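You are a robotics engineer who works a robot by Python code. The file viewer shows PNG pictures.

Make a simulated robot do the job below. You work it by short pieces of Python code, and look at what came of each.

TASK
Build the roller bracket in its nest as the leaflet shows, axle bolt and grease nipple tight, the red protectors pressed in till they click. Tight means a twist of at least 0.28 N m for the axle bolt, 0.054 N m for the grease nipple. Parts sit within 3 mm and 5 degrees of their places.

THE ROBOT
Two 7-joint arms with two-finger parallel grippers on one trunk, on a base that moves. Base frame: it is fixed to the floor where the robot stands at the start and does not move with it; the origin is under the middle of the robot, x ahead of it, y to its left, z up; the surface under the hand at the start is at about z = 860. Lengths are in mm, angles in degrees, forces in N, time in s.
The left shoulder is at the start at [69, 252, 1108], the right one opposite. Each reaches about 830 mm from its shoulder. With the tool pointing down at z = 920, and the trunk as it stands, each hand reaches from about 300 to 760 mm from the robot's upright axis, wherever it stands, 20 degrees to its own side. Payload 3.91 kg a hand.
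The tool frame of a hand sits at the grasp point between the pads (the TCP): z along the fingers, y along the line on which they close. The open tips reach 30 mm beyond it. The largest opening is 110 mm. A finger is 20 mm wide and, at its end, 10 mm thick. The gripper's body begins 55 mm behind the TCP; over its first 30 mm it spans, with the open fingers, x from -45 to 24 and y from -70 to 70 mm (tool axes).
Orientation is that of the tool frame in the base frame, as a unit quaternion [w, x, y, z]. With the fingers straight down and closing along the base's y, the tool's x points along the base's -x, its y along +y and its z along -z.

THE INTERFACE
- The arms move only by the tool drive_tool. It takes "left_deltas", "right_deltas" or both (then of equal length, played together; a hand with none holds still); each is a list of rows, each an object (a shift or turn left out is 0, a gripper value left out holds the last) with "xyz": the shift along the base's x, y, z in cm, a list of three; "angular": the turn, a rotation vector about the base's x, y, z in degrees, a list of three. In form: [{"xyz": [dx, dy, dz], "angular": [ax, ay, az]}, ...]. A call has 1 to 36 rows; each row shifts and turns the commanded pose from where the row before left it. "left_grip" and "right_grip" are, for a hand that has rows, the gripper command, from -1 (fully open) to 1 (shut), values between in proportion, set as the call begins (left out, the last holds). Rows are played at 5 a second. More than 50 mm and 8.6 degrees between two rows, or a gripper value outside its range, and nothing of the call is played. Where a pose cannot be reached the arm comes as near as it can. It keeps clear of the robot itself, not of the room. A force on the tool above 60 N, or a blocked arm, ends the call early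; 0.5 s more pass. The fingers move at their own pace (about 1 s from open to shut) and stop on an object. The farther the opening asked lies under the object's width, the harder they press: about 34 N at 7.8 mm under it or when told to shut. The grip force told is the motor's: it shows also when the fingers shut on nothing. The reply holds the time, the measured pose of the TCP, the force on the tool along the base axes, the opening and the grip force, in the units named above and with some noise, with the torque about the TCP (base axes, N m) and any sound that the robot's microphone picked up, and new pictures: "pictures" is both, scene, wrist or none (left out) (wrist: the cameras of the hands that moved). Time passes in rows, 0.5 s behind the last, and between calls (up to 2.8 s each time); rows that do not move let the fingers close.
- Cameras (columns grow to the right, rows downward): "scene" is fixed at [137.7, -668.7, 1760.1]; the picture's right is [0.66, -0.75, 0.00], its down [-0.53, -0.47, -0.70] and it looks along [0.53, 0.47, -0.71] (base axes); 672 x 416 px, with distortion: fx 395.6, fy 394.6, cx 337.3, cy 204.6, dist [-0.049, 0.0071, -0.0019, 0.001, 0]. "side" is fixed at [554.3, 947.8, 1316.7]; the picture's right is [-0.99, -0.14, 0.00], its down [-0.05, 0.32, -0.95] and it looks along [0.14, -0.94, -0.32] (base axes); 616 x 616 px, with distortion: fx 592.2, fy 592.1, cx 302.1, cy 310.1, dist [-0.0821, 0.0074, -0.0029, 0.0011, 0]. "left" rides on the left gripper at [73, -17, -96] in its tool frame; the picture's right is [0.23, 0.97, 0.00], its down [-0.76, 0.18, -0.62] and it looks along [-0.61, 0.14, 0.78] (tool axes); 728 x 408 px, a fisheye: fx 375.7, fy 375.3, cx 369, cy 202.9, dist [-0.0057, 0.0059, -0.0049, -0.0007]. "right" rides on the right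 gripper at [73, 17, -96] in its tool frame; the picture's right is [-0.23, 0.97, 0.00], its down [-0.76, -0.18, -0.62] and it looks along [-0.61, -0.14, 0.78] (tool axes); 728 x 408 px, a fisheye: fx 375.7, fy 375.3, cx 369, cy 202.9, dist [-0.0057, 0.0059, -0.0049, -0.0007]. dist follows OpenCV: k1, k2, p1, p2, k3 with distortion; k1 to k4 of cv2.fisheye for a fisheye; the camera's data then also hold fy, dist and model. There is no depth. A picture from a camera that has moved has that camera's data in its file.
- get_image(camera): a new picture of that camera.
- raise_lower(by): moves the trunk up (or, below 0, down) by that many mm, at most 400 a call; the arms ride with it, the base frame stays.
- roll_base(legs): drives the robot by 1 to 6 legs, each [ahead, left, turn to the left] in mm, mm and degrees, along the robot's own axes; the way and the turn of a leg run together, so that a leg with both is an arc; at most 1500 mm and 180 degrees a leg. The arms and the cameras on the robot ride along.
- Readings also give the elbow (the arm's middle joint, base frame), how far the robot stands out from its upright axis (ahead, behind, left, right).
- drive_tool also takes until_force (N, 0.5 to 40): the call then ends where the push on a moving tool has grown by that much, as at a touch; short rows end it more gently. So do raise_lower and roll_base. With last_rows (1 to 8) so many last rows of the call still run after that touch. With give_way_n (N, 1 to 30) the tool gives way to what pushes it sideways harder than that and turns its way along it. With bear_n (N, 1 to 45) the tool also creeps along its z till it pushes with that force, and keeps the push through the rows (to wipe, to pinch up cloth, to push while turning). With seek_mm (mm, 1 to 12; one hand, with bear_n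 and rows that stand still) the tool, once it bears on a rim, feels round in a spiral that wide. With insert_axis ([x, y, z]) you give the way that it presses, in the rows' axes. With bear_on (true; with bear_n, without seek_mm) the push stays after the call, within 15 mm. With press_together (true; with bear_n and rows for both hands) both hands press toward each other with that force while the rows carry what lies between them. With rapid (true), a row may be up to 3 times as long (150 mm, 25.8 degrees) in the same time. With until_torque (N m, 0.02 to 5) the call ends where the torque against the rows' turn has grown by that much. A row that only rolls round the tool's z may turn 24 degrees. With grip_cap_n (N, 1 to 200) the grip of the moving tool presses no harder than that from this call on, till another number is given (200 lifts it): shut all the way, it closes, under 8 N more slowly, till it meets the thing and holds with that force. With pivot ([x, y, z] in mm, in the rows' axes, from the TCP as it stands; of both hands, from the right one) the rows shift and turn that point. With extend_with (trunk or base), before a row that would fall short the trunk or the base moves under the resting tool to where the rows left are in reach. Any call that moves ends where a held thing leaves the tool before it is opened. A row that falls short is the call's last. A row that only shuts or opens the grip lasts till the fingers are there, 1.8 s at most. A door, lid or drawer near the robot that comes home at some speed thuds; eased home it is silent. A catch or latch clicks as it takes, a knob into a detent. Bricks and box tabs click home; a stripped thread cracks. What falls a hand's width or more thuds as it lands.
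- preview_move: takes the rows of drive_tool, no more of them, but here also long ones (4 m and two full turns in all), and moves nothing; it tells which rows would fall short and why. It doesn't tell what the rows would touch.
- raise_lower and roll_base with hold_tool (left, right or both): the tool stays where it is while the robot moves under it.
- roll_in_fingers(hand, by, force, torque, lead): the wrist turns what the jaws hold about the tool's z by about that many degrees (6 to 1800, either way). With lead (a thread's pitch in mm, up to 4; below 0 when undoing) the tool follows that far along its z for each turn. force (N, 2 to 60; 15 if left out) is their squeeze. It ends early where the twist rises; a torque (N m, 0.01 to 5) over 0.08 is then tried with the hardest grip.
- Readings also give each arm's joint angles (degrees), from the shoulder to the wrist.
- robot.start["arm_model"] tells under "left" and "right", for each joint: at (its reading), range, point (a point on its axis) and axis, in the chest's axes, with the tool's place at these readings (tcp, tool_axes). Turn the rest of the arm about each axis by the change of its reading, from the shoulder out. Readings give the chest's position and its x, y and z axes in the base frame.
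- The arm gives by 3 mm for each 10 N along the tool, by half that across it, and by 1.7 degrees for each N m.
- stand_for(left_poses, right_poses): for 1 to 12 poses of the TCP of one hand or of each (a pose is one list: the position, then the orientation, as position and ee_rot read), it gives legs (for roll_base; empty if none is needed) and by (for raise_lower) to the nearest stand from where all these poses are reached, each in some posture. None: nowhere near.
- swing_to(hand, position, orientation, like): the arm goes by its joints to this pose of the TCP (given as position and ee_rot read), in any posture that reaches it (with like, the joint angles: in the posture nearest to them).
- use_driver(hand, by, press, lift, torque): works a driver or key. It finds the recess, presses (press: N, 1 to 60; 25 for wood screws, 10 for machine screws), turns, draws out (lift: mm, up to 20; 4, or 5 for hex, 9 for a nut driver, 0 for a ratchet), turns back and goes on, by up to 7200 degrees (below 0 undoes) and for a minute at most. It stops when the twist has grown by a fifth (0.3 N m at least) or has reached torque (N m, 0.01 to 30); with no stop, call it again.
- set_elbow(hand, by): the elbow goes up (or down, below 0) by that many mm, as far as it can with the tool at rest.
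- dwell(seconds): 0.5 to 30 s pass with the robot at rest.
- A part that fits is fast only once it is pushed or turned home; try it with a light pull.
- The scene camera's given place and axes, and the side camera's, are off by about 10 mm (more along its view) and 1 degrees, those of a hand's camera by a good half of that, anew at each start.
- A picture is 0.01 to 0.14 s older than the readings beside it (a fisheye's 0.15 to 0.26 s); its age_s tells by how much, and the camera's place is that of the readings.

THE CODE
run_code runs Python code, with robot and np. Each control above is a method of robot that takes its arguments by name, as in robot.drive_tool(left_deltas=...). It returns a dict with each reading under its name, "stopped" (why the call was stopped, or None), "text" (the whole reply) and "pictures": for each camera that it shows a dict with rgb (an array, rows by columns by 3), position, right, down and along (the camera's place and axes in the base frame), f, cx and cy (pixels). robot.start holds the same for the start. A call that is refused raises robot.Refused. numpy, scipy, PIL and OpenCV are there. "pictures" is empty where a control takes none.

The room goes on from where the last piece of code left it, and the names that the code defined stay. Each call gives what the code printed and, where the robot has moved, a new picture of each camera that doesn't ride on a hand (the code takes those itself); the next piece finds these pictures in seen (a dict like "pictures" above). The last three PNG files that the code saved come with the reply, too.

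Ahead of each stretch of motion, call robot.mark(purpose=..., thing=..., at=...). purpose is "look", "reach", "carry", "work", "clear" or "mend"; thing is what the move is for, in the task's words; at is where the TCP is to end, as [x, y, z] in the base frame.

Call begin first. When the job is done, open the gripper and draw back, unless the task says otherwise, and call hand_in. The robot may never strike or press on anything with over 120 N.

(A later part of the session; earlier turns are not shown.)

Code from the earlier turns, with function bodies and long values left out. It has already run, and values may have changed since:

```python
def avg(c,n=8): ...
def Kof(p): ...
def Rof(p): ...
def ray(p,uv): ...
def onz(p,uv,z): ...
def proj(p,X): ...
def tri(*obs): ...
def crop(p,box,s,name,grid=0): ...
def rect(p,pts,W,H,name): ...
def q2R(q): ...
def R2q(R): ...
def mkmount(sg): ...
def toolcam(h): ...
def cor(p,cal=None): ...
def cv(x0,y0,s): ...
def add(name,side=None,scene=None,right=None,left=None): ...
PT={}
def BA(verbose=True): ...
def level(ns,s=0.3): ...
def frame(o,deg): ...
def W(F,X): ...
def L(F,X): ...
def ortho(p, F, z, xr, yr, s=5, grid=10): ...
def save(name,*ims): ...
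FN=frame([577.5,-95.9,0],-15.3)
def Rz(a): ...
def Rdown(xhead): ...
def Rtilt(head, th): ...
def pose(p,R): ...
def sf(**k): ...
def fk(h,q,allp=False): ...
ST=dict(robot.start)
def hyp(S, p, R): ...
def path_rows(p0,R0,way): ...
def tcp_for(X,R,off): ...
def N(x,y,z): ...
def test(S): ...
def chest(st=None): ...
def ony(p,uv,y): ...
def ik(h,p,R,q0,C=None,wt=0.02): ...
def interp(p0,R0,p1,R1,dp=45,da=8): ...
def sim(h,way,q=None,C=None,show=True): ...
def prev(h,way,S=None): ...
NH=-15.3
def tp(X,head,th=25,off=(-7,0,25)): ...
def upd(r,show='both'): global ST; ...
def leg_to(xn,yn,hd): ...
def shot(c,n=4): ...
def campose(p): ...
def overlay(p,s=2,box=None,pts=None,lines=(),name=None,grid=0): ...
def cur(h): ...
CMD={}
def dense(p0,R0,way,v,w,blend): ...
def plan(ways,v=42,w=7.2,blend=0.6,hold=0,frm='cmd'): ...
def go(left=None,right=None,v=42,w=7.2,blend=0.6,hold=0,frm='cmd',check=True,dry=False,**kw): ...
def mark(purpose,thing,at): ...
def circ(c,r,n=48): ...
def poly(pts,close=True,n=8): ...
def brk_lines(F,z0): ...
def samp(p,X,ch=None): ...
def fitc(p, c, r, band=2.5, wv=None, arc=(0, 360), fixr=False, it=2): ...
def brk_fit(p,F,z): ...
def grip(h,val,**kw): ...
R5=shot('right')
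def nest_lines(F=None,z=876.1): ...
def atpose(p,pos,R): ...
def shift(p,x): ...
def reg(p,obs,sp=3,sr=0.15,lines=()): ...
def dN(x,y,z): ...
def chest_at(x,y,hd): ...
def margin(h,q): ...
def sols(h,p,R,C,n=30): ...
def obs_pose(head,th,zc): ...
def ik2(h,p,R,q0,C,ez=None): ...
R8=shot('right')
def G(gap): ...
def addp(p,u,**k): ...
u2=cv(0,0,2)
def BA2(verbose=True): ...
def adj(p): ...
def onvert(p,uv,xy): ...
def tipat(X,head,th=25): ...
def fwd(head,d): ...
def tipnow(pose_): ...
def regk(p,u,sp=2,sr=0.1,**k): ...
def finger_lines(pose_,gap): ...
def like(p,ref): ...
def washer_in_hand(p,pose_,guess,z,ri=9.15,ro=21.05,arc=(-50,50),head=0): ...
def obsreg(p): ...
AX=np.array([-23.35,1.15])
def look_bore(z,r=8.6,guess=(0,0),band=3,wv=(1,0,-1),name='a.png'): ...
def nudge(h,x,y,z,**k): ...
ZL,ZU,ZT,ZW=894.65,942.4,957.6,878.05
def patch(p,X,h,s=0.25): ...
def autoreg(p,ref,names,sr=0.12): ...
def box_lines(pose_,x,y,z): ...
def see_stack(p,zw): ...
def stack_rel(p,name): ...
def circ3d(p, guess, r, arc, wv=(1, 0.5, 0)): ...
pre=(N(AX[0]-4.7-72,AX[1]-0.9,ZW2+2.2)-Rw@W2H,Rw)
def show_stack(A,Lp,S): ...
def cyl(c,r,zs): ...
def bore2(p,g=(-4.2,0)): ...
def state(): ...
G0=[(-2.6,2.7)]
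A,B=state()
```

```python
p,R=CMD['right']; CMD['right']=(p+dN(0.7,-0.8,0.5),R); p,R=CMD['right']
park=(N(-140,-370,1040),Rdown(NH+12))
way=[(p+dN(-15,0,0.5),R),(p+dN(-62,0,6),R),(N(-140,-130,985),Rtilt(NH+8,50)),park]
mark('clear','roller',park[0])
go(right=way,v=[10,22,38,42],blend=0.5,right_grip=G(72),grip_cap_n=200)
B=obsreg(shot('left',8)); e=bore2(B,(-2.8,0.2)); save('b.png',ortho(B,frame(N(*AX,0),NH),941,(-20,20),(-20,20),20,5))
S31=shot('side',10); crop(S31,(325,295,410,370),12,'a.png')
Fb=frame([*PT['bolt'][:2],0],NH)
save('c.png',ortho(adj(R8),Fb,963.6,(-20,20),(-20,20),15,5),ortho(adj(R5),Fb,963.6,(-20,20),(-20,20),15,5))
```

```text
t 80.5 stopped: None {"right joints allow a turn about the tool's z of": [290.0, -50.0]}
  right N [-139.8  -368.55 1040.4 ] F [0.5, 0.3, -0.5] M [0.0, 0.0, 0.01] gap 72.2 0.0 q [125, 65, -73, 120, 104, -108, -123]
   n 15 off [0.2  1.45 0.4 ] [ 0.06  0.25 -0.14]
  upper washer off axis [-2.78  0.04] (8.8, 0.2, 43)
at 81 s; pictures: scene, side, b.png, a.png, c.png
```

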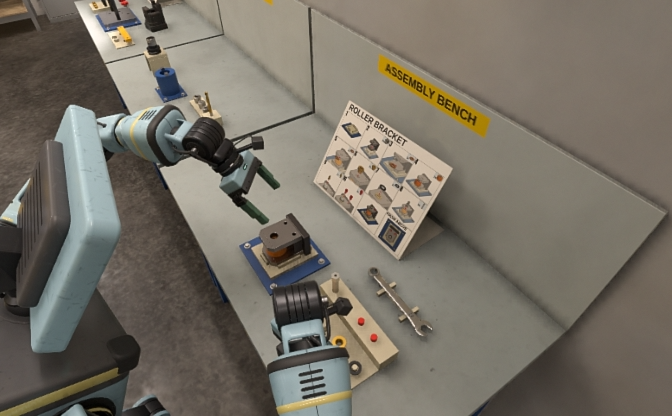

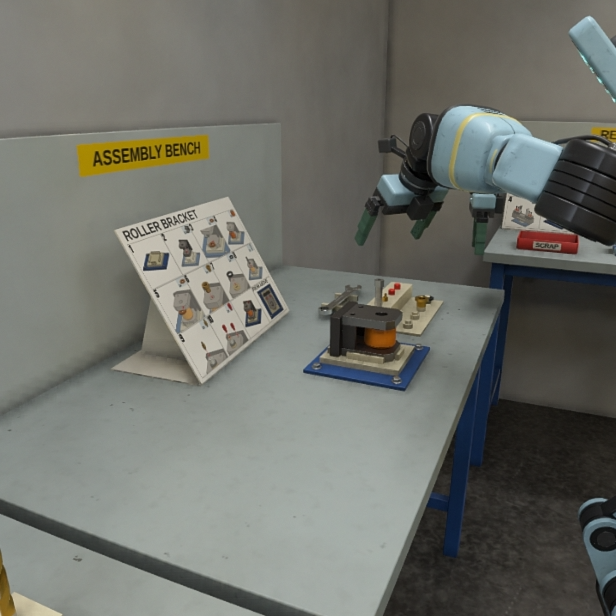

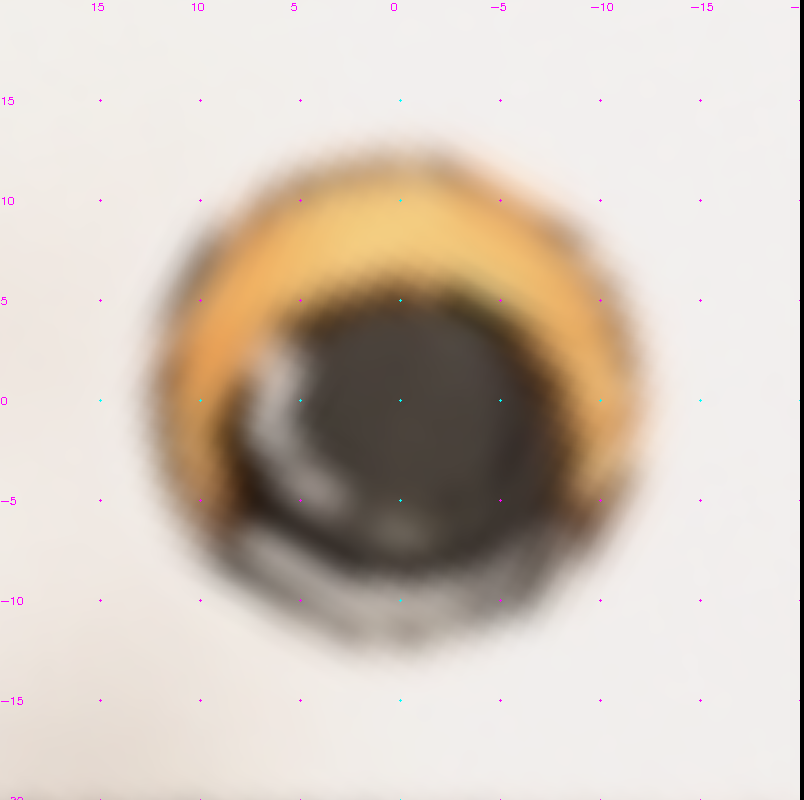

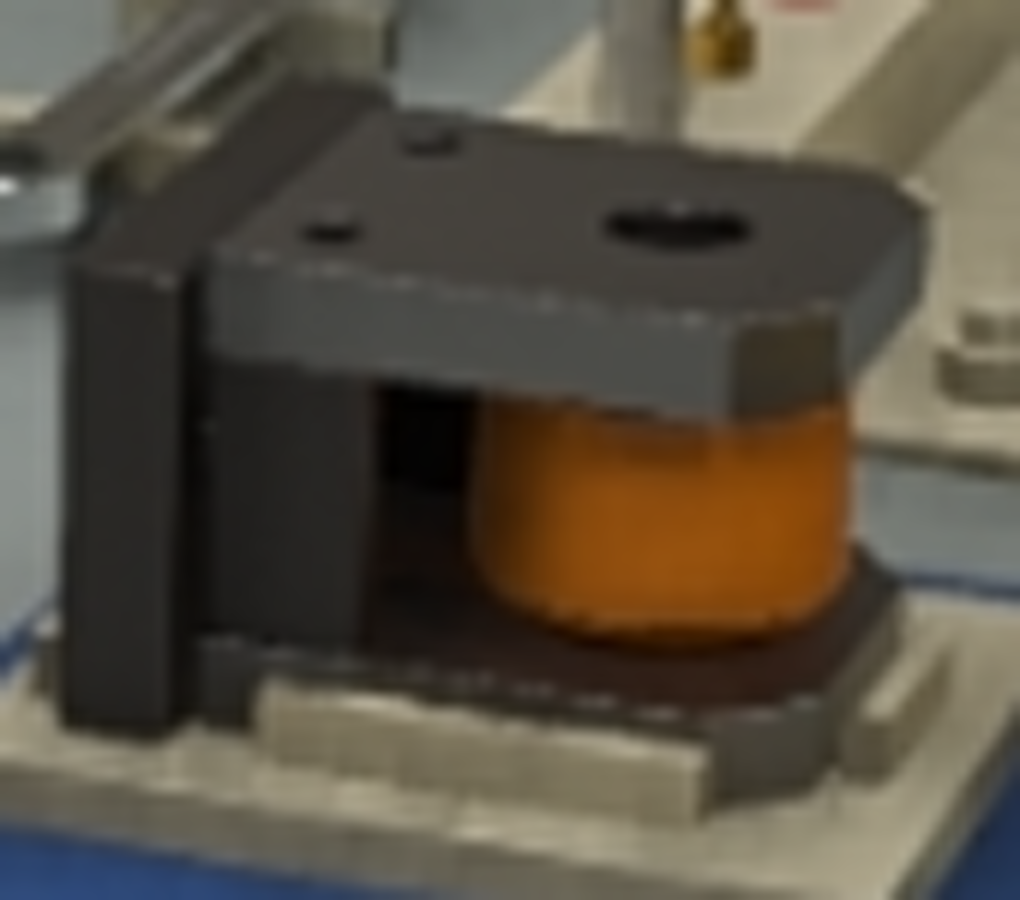

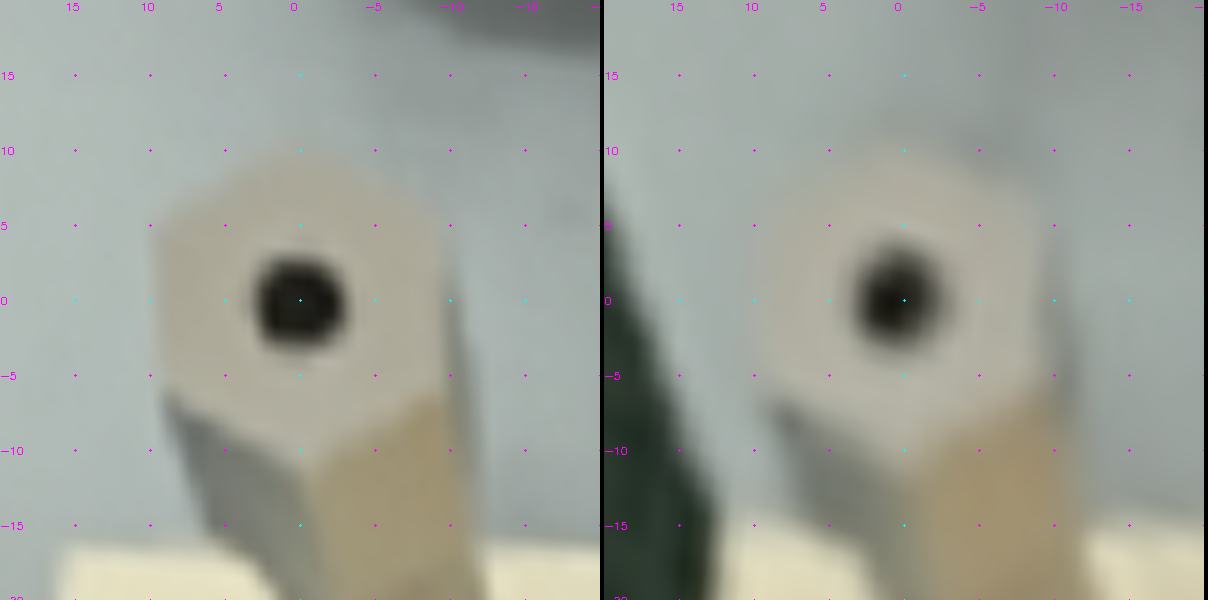

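```python
bolt=PT['bolt'].copy(); Rb=Rdown(NH-60)
lg=leg_to(-470,-110,0); print(lg)
mark('reach','axle bolt',bolt+[0,0,17])
r=upd(robot.roll_base(legs=[lg])); print(L(FN,[*ST['robot x, y, heading'][:2],0]),ST['robot x, y, heading'][2]-NH)
CMD.clear()
hb=(bolt+[0,0,30+22],Rb)
ax=N(-23.7,0.55,0)
go(left=[hb,(bolt+[0,0,17],Rb),(bolt+[0,0,130],Rb),(ax+[0,0,1095],Rb),(ax+[0,0,1000],Rb)],dry=True)
go(left=[(hb[0]+[0,0,25],Rb),hb],v=[42,15],left_grip=G(40),hold=3)
```

```text
[141.07511056776988, 24.618940879061014, -12.100000000000001]
t 82.4 stopped: None {}
  left N [ 115.45  -93.45 1119.6 ] F [1.6, -0.4, 0.4] M [-0.01, -0.03, -0.02] gap 109.8 0.1 q [143, 24, -95, 86, -75, 62, 12]
  right N [ -61.61 -423.57 1040.7 ] F [-0.3, 0.4, -0.4] M [0.02, 0.0, 0.02] gap 72.2 0.1 q [125, 65, -73, 120, 104, -108, -123]
[-479.35 -113.1     0.  ] 0.0
18 rows: every row is in reach
t 84.8 stopped: None {'left_mean force': [-0.16, -0.03, 0.19], 'right_mean force': [-0.36, 0.42, 0.17], "left joints allow a turn about the tool's z of": [180.0, -150.0]}
  left N [  42.97 -199.53 1015.6 ] F [-0.5, 0.1, -0.3] M [-0.01, -0.04, 0.02] gap 40.1 0.1 q [139, -6, -101, 65, -66, 87, 8]
   n 12 off [ 1.19  0.97 -0.03] [0.15 0.06 0.09]
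at 85 s; pictures: scene, side
```

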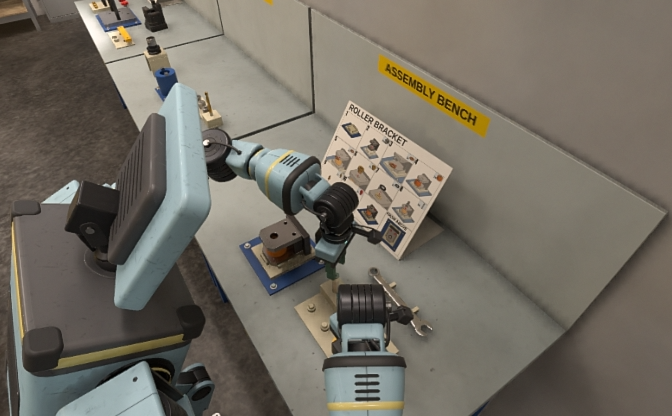

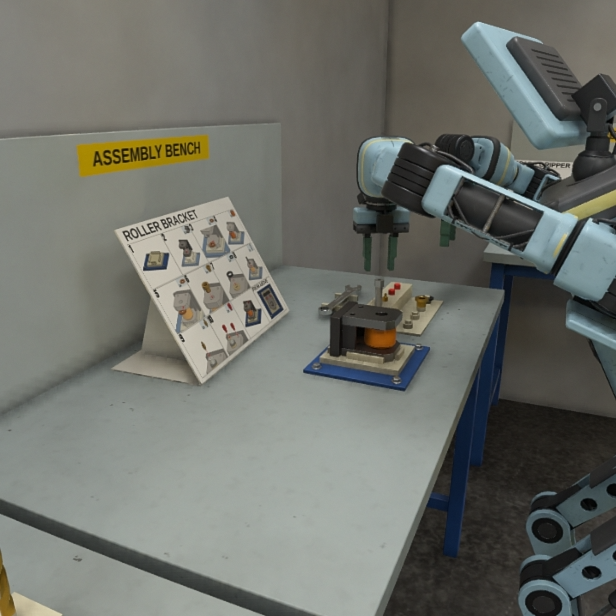

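```python
L32=shot('left',6); R32=shot('right',6)
overlay(L32,pts=list(PT),name='a.png'); overlay(R32,pts=list(PT),name='b.png');
```

```text
at 85 s; pictures: a.png, b.png
```

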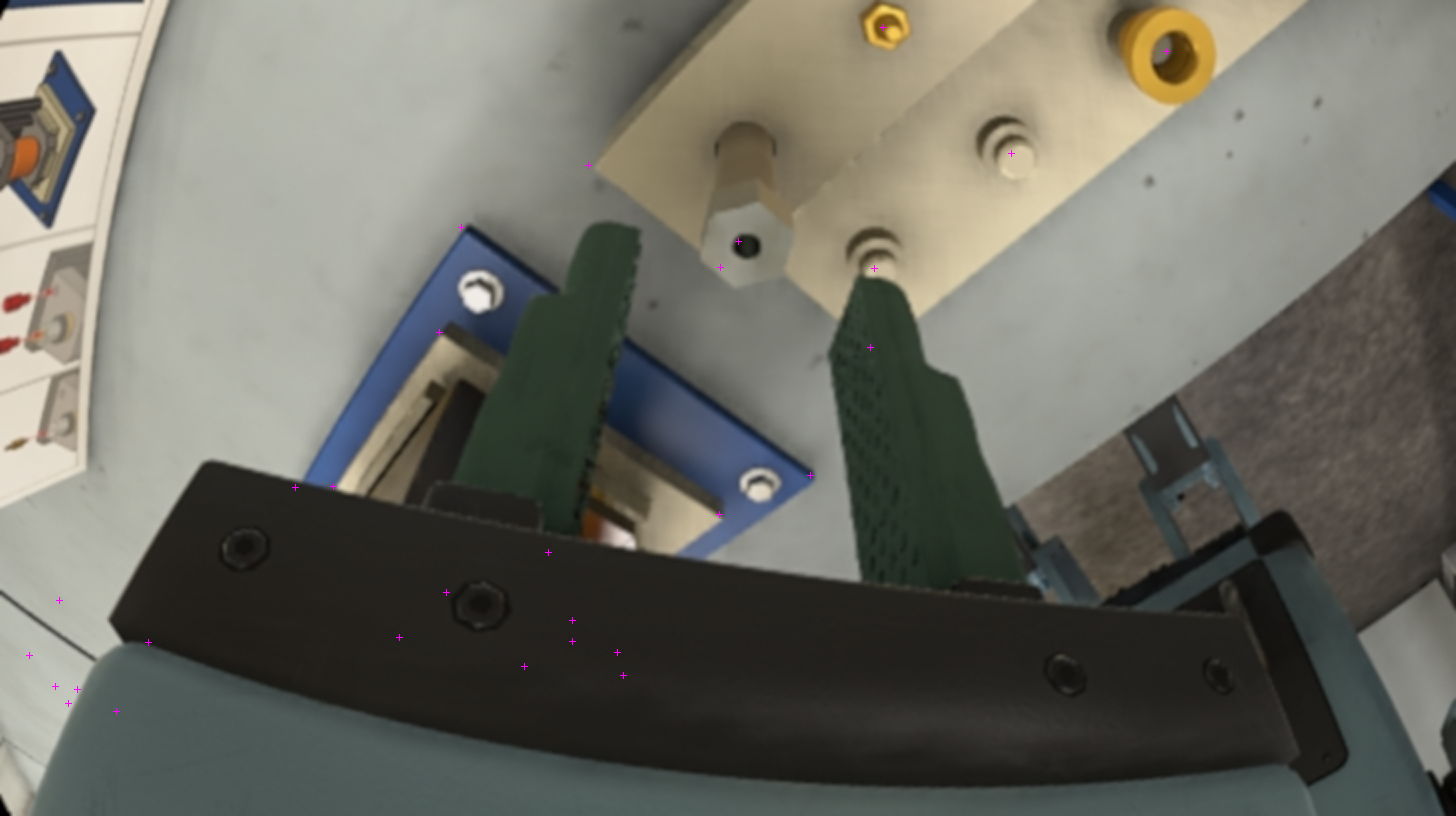

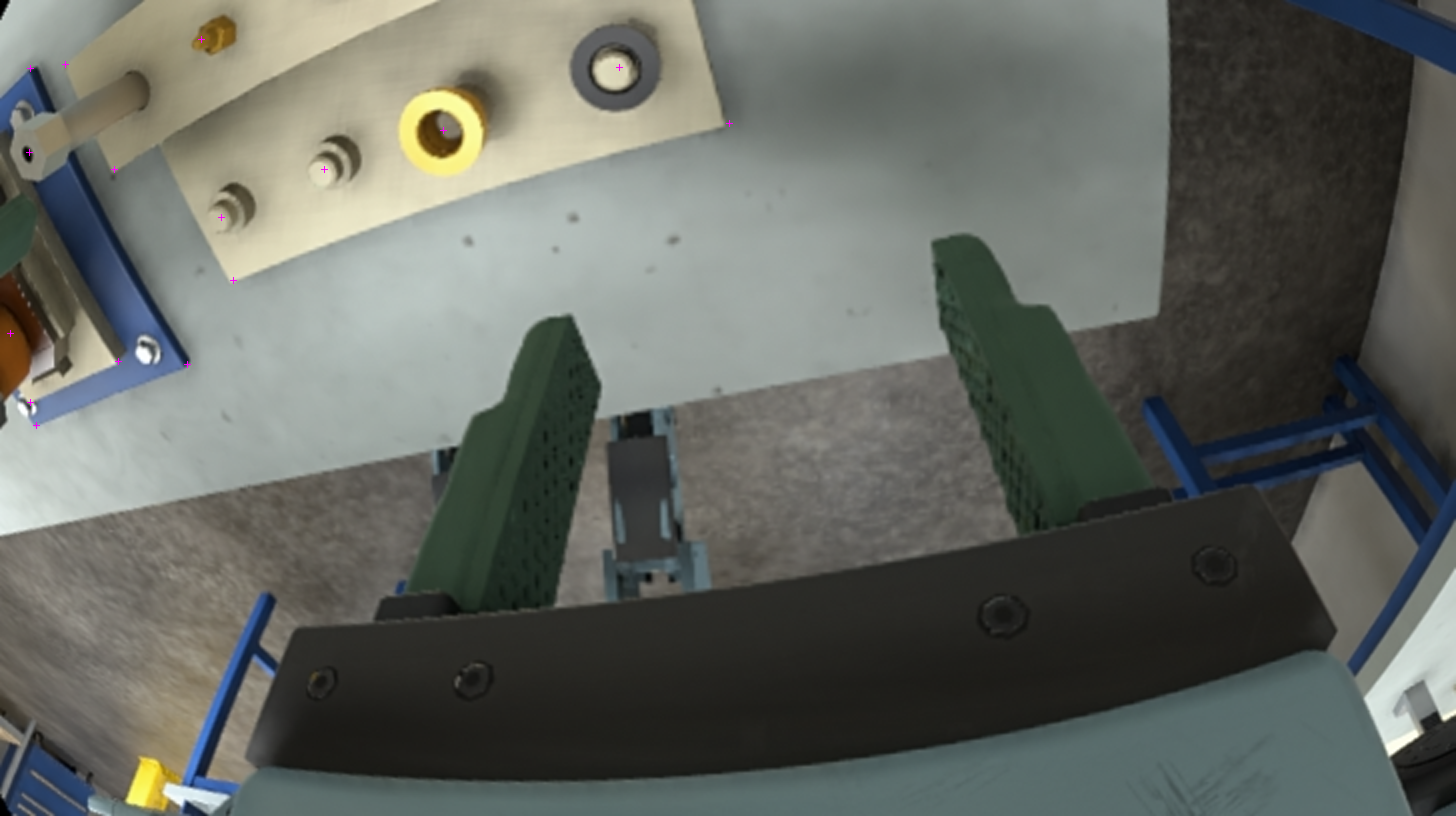

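```python
for T,uv in [((9.65,20.95,30),u2(863,278)),((-9.65,20.95,30),u2(828,355)),((9.65,-20.95,30),u2(641,228))]: print(proj(cor(toolcam('left')),T)-uv)
B32=regk(L32,u2,sp=3,blkB=(594,169),blueBR=(464,230),blueFR=(813,478),nestBR=(443,334),nestFR=(722,518),peg2=(1016,158),bush=(1172,56),bolt=(747,245))
print(L(FN,campose(B32)[0]),L(FN,CMD['left'][0]))
bc=fitc(B32,bolt,3,1.5,wv=(1,1,1)); print(L(FN,bc[0]),bc[1:])
save('a.png',ortho(B32,Fb,963.6,(-20,20),(-20,20),15,5),ortho(B32,frame([*PT['nip'][:2],0],NH),906,(-15,15),(-15,15),20,5))
CMD['left']=(campose(B32)[0]*0.7+CMD['left'][0]*0.3,CMD['left'][1])
gb=(np.r_[bc[0][:2],980.2],Rb)
go(left=[gb],v=12,blend=0.4,hold=1)
grip('left',1)
L33=shot('left',6); overlay(L33,pts=list(PT),name='b.png');
```

```text
[-2.7  -2.18]
[ 0.34 -0.83]
[-0.12  0.29]
reg [ 1.86  0.91 -0.72] [-0.06  0.01  0.11] res 1.1
[  43.77 -200.49 1016.68] [  41.79 -200.5  1015.63]
[  41.55 -200.41  963.63] (3.04, 0.05, 90)
t 86.1 stopped: None {"left joints allow a turn about the tool's z of": [180.0, -140.0]}
  left N [  42.28 -200.03  978.3 ] F [-0.4, 0.0, 0.3] M [0.04, -0.01, 0.02] gap 40.1 0.0 q [136, -6, -103, 67, -69, 84, 10]
   n 6 off [ 0.73  0.38 -1.9 ] [0.15 0.06 0.09]
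t 86.9 stopped: None {'left_mean force': [0.02, 0.03, -0.12], 'right_mean force': [-0.06, -0.01, 0.21], "left joints allow a turn about the tool's z of": [180.0, -140.0]}
  left N [  42.35 -199.91  978.4 ] F [0.4, -0.4, 0.1] M [0.01, -0.04, 0.0] gap 18.7 34.4 q [136, -6, -103, 67, -69, 84, 10]
at 87 s; pictures: scene, side, a.png, b.png
```

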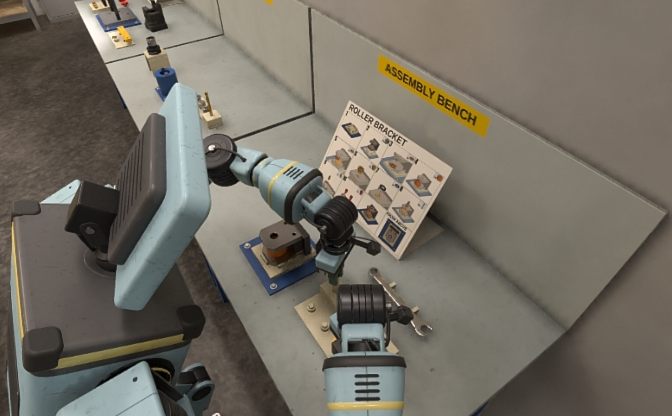

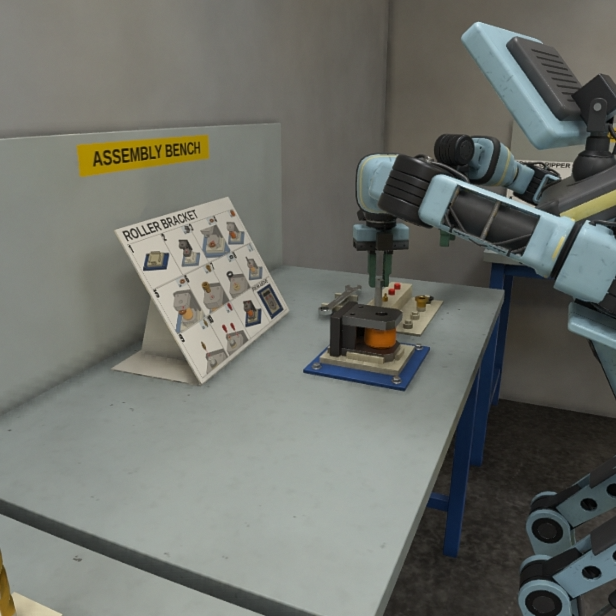

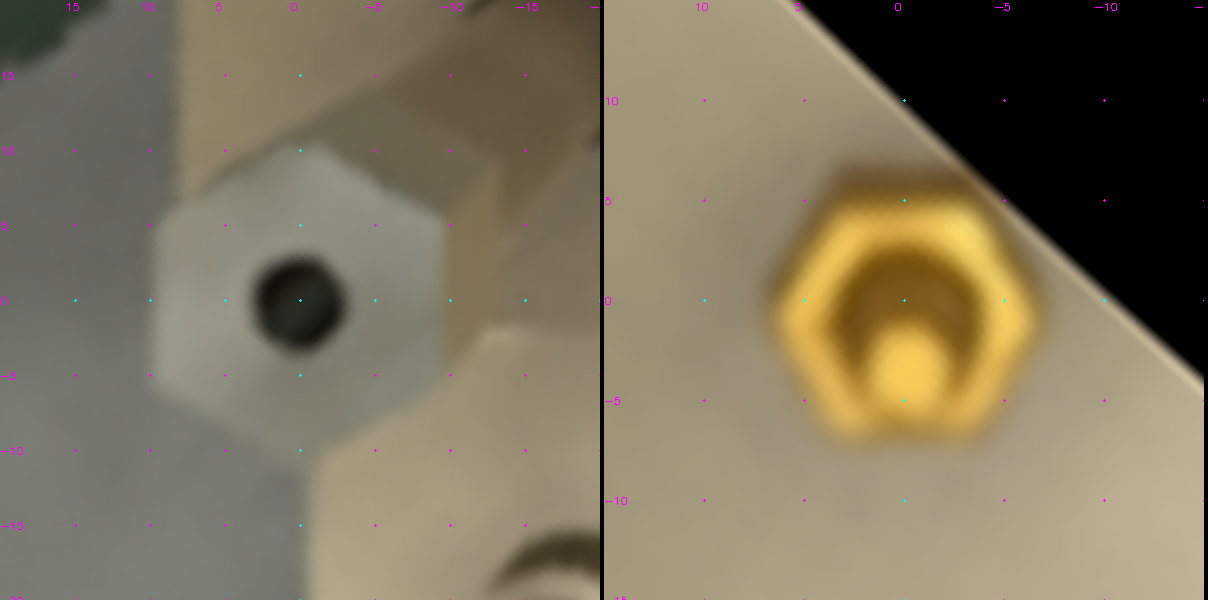

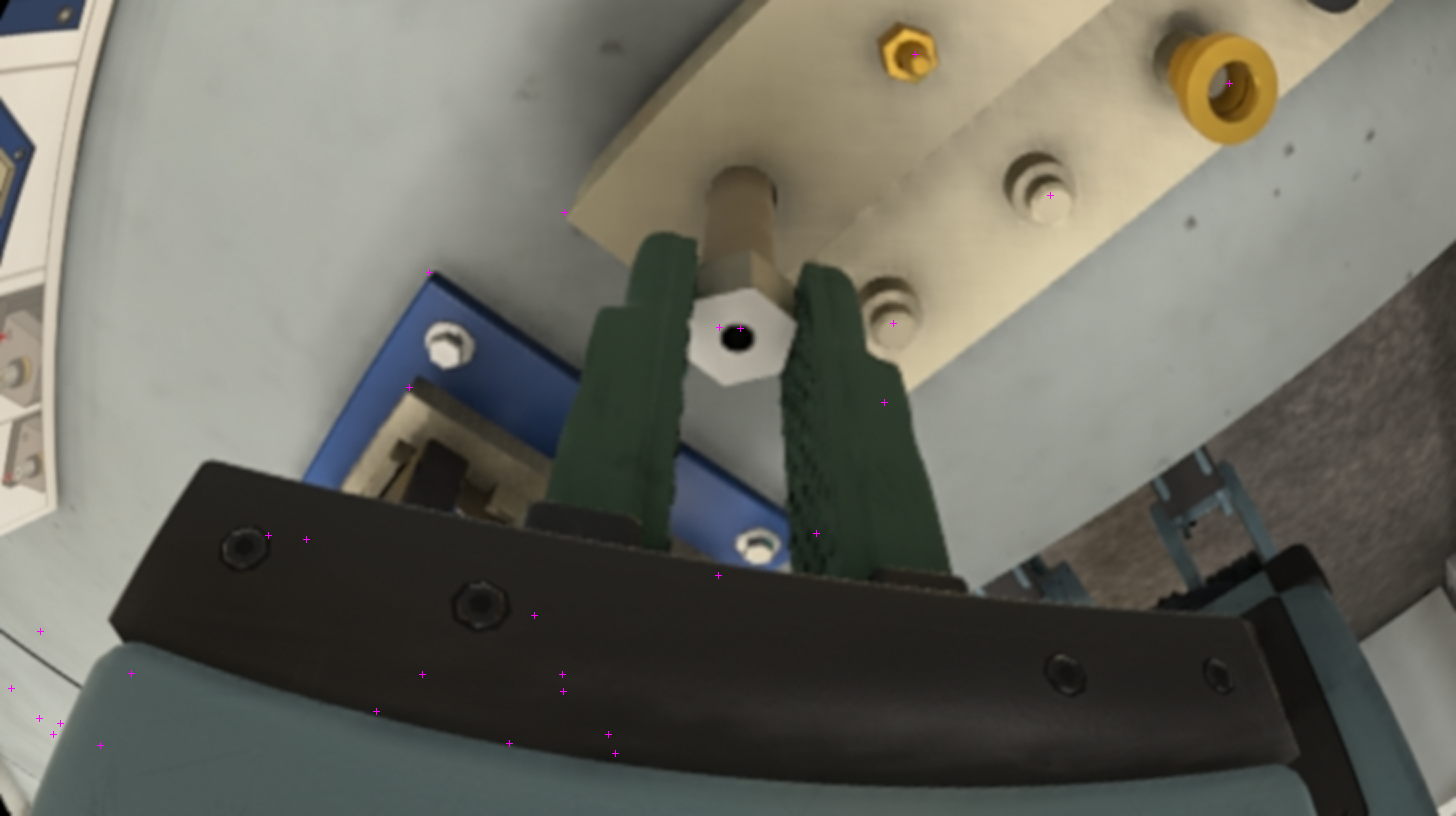

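```python
B33=regk(L33,u2,sp=3,blkB=(566,219),blueBR=(429,279),nestBR=(409,391),peg2=(1050,203),peg1=(893,330),bush=(1232,89))
a,Bm=campose(B33); print(L(FN,a)); bc=fitc(B33,bolt,3,2,wv=(1,1,1)); BH=Bm.T@(bc[0]-a); print('head in hand',BH,L(FN,bc[0]))
mark('carry','axle bolt',ax+[0,0,1086])
p,R=CMD['left']
go(left=[(p+[0,0,38],R),(p+[0,0,92],R)],v=[14,30],blend=0.5,hold=1)
L34=shot('left',6); R34=shot('right',8); S34=shot('side',10); C34=shot('scene',10)
save('a.png',crop(R34,(0,20,110,130),9,None)); save('b.png',crop(S34,(360,225,400,295),14,None),crop(C34,(320,240,355,290),18,None)); save('c.png',crop(L34,(310,30,440,210),6,None))
```

```text
reg [ 1.03 -1.   -1.08] [-0.01 -0.03  0.04] res 1.4
[  43.09 -201.29  979.84]
head in hand [-1.3   0.02 16.22] [  42.38 -200.18  963.63]
t 88.6 stopped: None {"left joints allow a turn about the tool's z of": [180.0, -150.0]}
  left N [  42.81 -200.82 1070.9 ] F [-0.8, 0.3, -1.8] M [0.02, -0.01, 0.01] gap 18.7 34.4 q [143, -7, -99, 60, -64, 92, 6]
   n 7 off [ 1.26 -0.41 -1.3 ] [0.19 0.17 0.09]
at 89 s; pictures: scene, side, a.png, b.png, c.png
```

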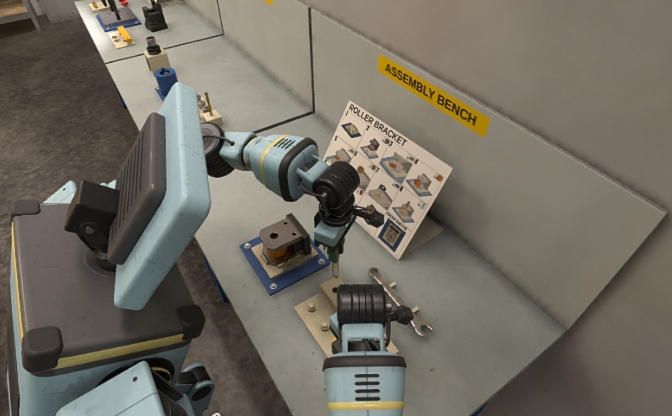

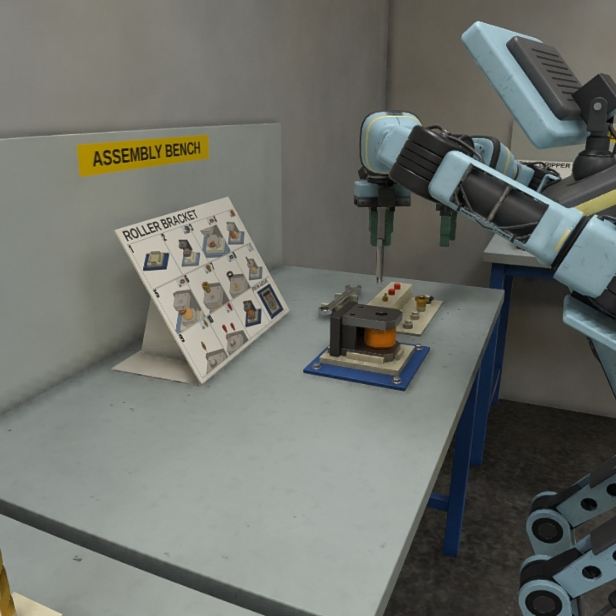

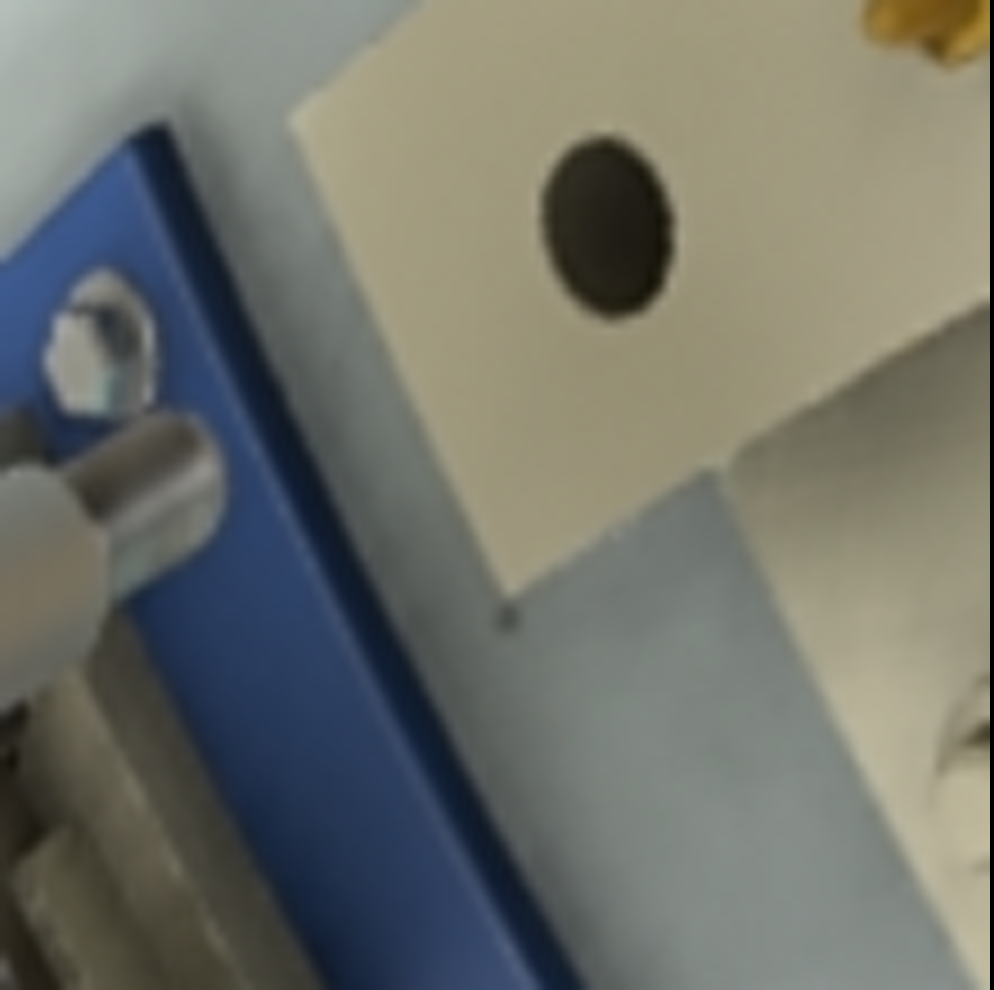

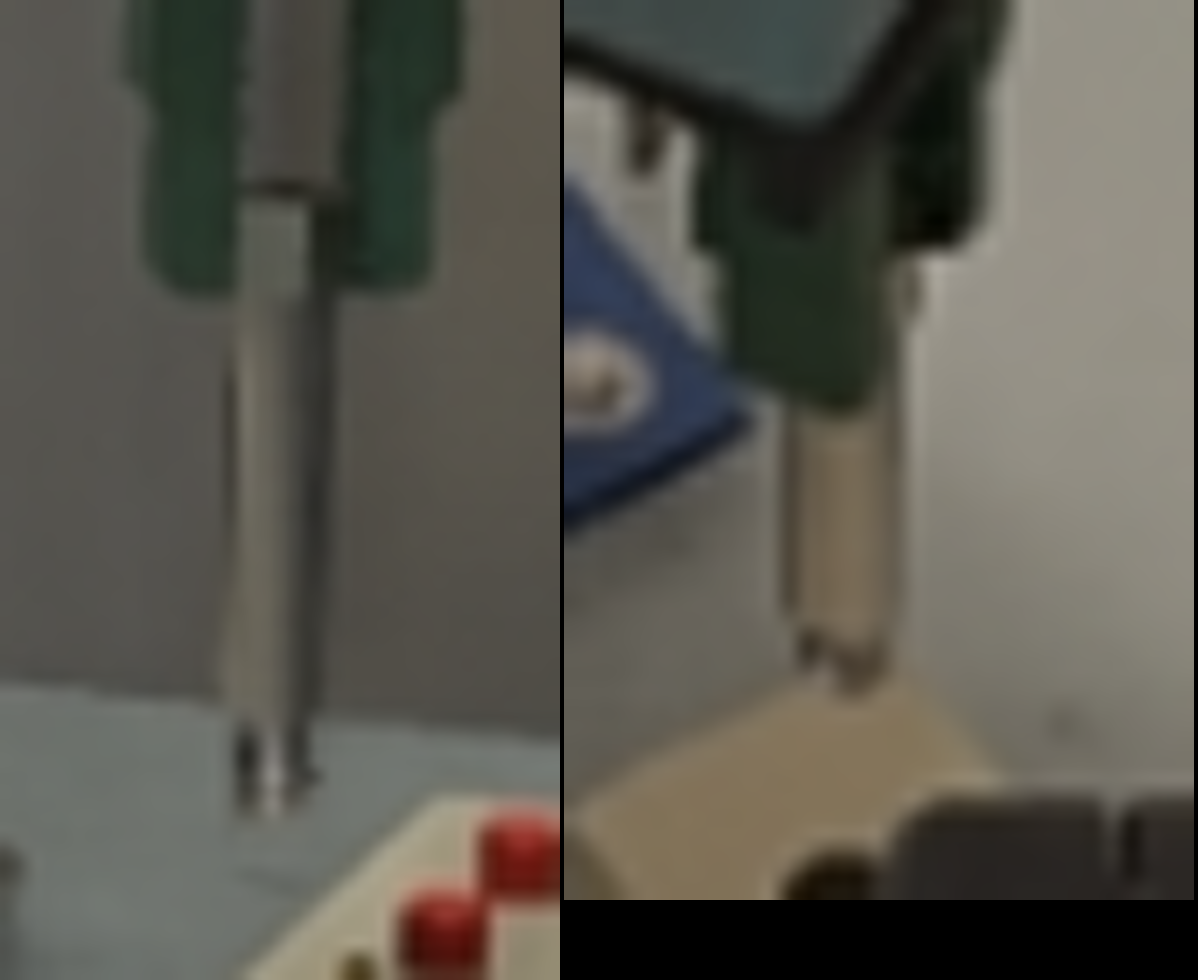

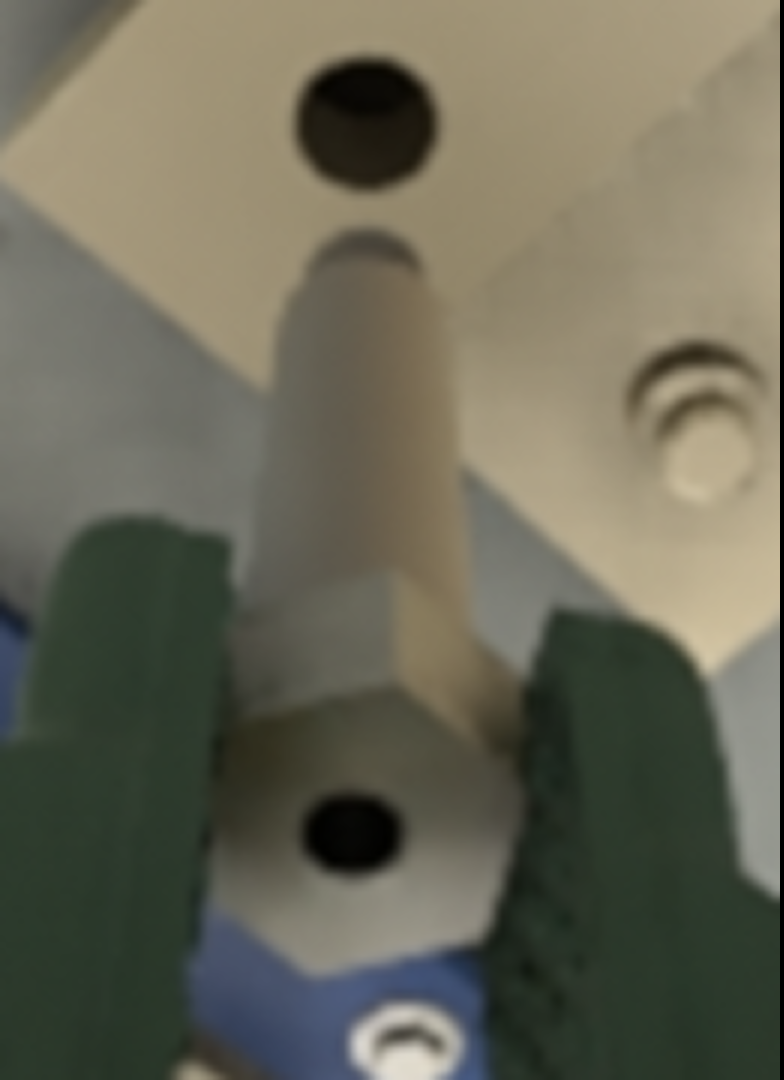

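```python
L34=shot('left',6); R34=shot('right',8); S34=shot('side',10)
B34=autoreg(L34,B32,['blkB','blueBR','nestBR','peg2','bush'])
a,Bm=campose(B34); hd_=a+Bm@BH; us=cv(360,225,14)
print(L(FN,hd_),[onvert(S34,us(*xy),hd_) for xy in[(292,192),(288,296),(273,722),(270,812)]])
def bolt_lines(pose_,tilt=(0,0),ls=86,lt=99):
    out=[]
    for d,r in[(15.5,8),(ls,8),(lt-1,6)]: out.append(pose_[0]+circ(BH+[tilt[0]*d/lt,tilt[1]*d/lt,d],r)@pose_[1].T)
    return out
A34=regk(R34,cv(0,20,9),blkB=(288,121),blkA=(511,600),blueBR=(130,138))
save('a.png',overlay(B34,8,(325,55,415,160),lines=bolt_lines(campose(B34))),overlay(A34,12,(0,50,50,110),lines=bolt_lines(campose(B34))))
Rb2=Rdown(NH-103)
def bolt_at(x,y,ztip,R): return N(-23.7+x,0.55+y,ztip)-R@(BH+[0,0,99]),R
t=bolt_at(-2.7,0,ZT+4,Rb2)
mark('work','upper thrust washer',bolt_at(2.6,0,934,Rb2)[0])
p,R=CMD['left']
go(left=[(p+dN(-10,30,22),Rdown(NH-67)),(t[0]+[0,0,16],Rb2),t],v=[35,38,10],blend=0.5,hold=3)
```

```text
reg [ 2.    0.16 -1.74] [-0.01 -0.01 -0.02] res 0.5
reg [ 2.01  0.15 -1.75] [-0.01 -0.   -0.02] res 0.5
  used ['blkB', 'blueBR', 'nestBR', 'peg2']
[  42.38 -200.44 1053.83] [(np.float64(1053.57), np.float64(0.43)), (np.float64(1037.5), np.float64(0.38)), (np.float64(970.38), np.float64(0.09)), (np.float64(955.91), np.float64(0.22))]
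reg [ 0.76 -0.02 -1.23] [-0.02 -0.01  0.  ] res 0.8
t 91.3 stopped: None {'left_mean force': [0.29, 0.1, -1.22], 'right_mean force': [0.01, 0.0, -0.07], "left joints allow a turn about the tool's z of": [150.0, -210.0]}
  left N [ -26.06   -1.01 1076.4 ] F [0.0, -0.7, -2.3] M [-0.03, 0.03, 0.01] gap 18.7 34.3 q [145, 31, -93, 105, -66, 94, -28]
   n 13 off [ 0.62 -0.29 -0.42] [0.08 0.08 0.15]
at 91 s; pictures: scene, side, a.png
```

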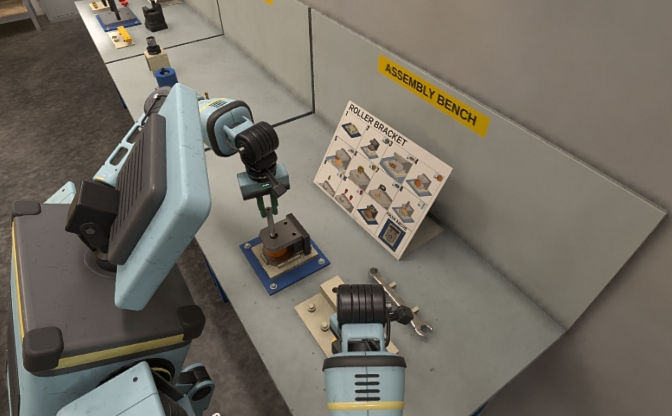

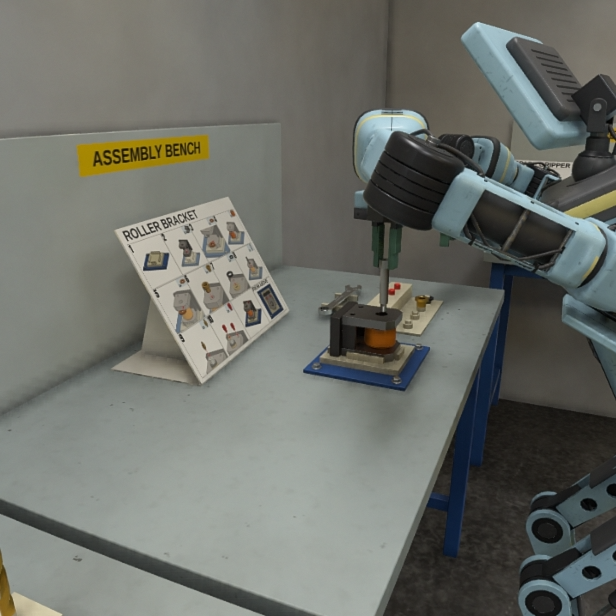

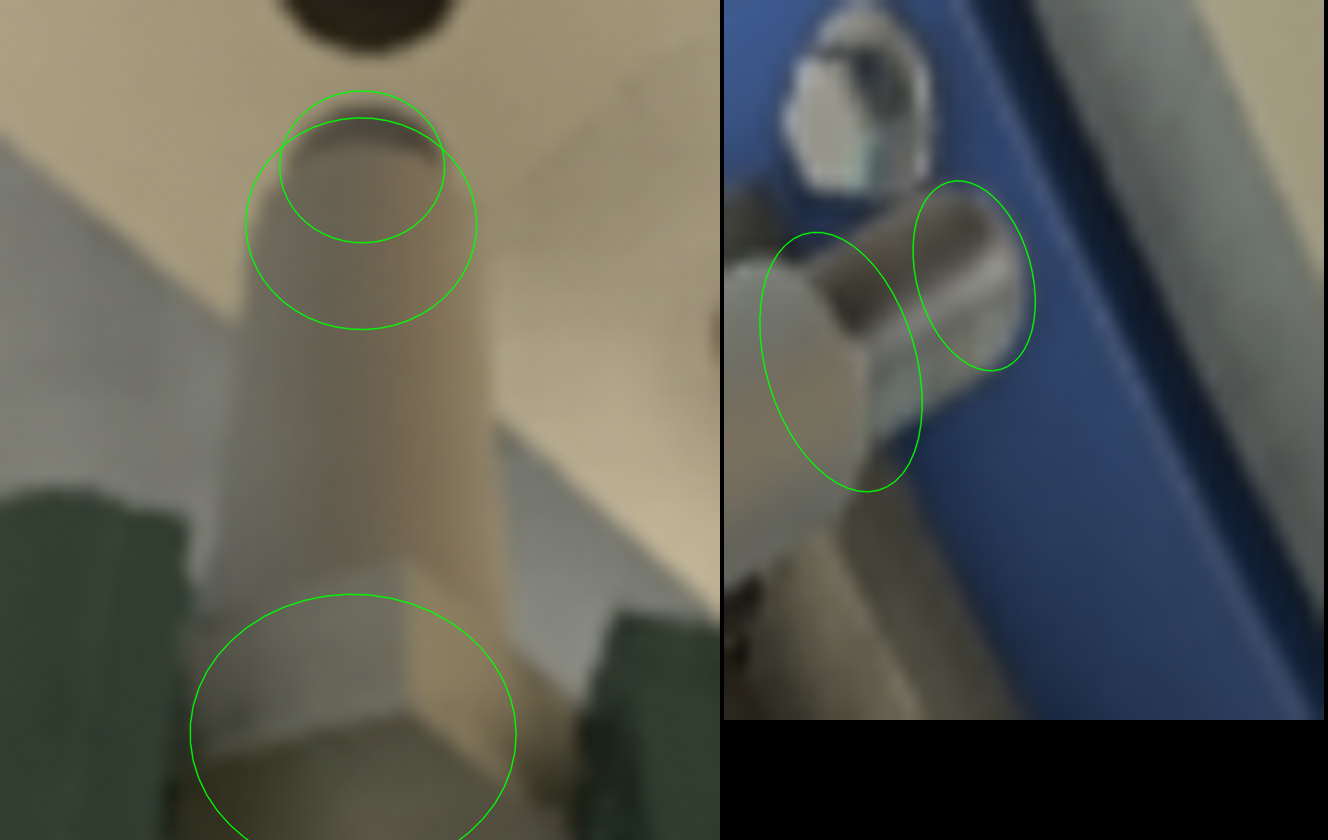

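```python
L35=shot('left',6); S35=shot('side',10)
overlay(L35,pts=list(PT),lines=bolt_lines(campose(L35)),name='a.png'); overlay(S35,14,(355,255,410,330),lines=bolt_lines(campose(L35))+[circ(PT['H'],11.4)],name='b.png');
```

```text
at 91 s; pictures: a.png, b.png
```

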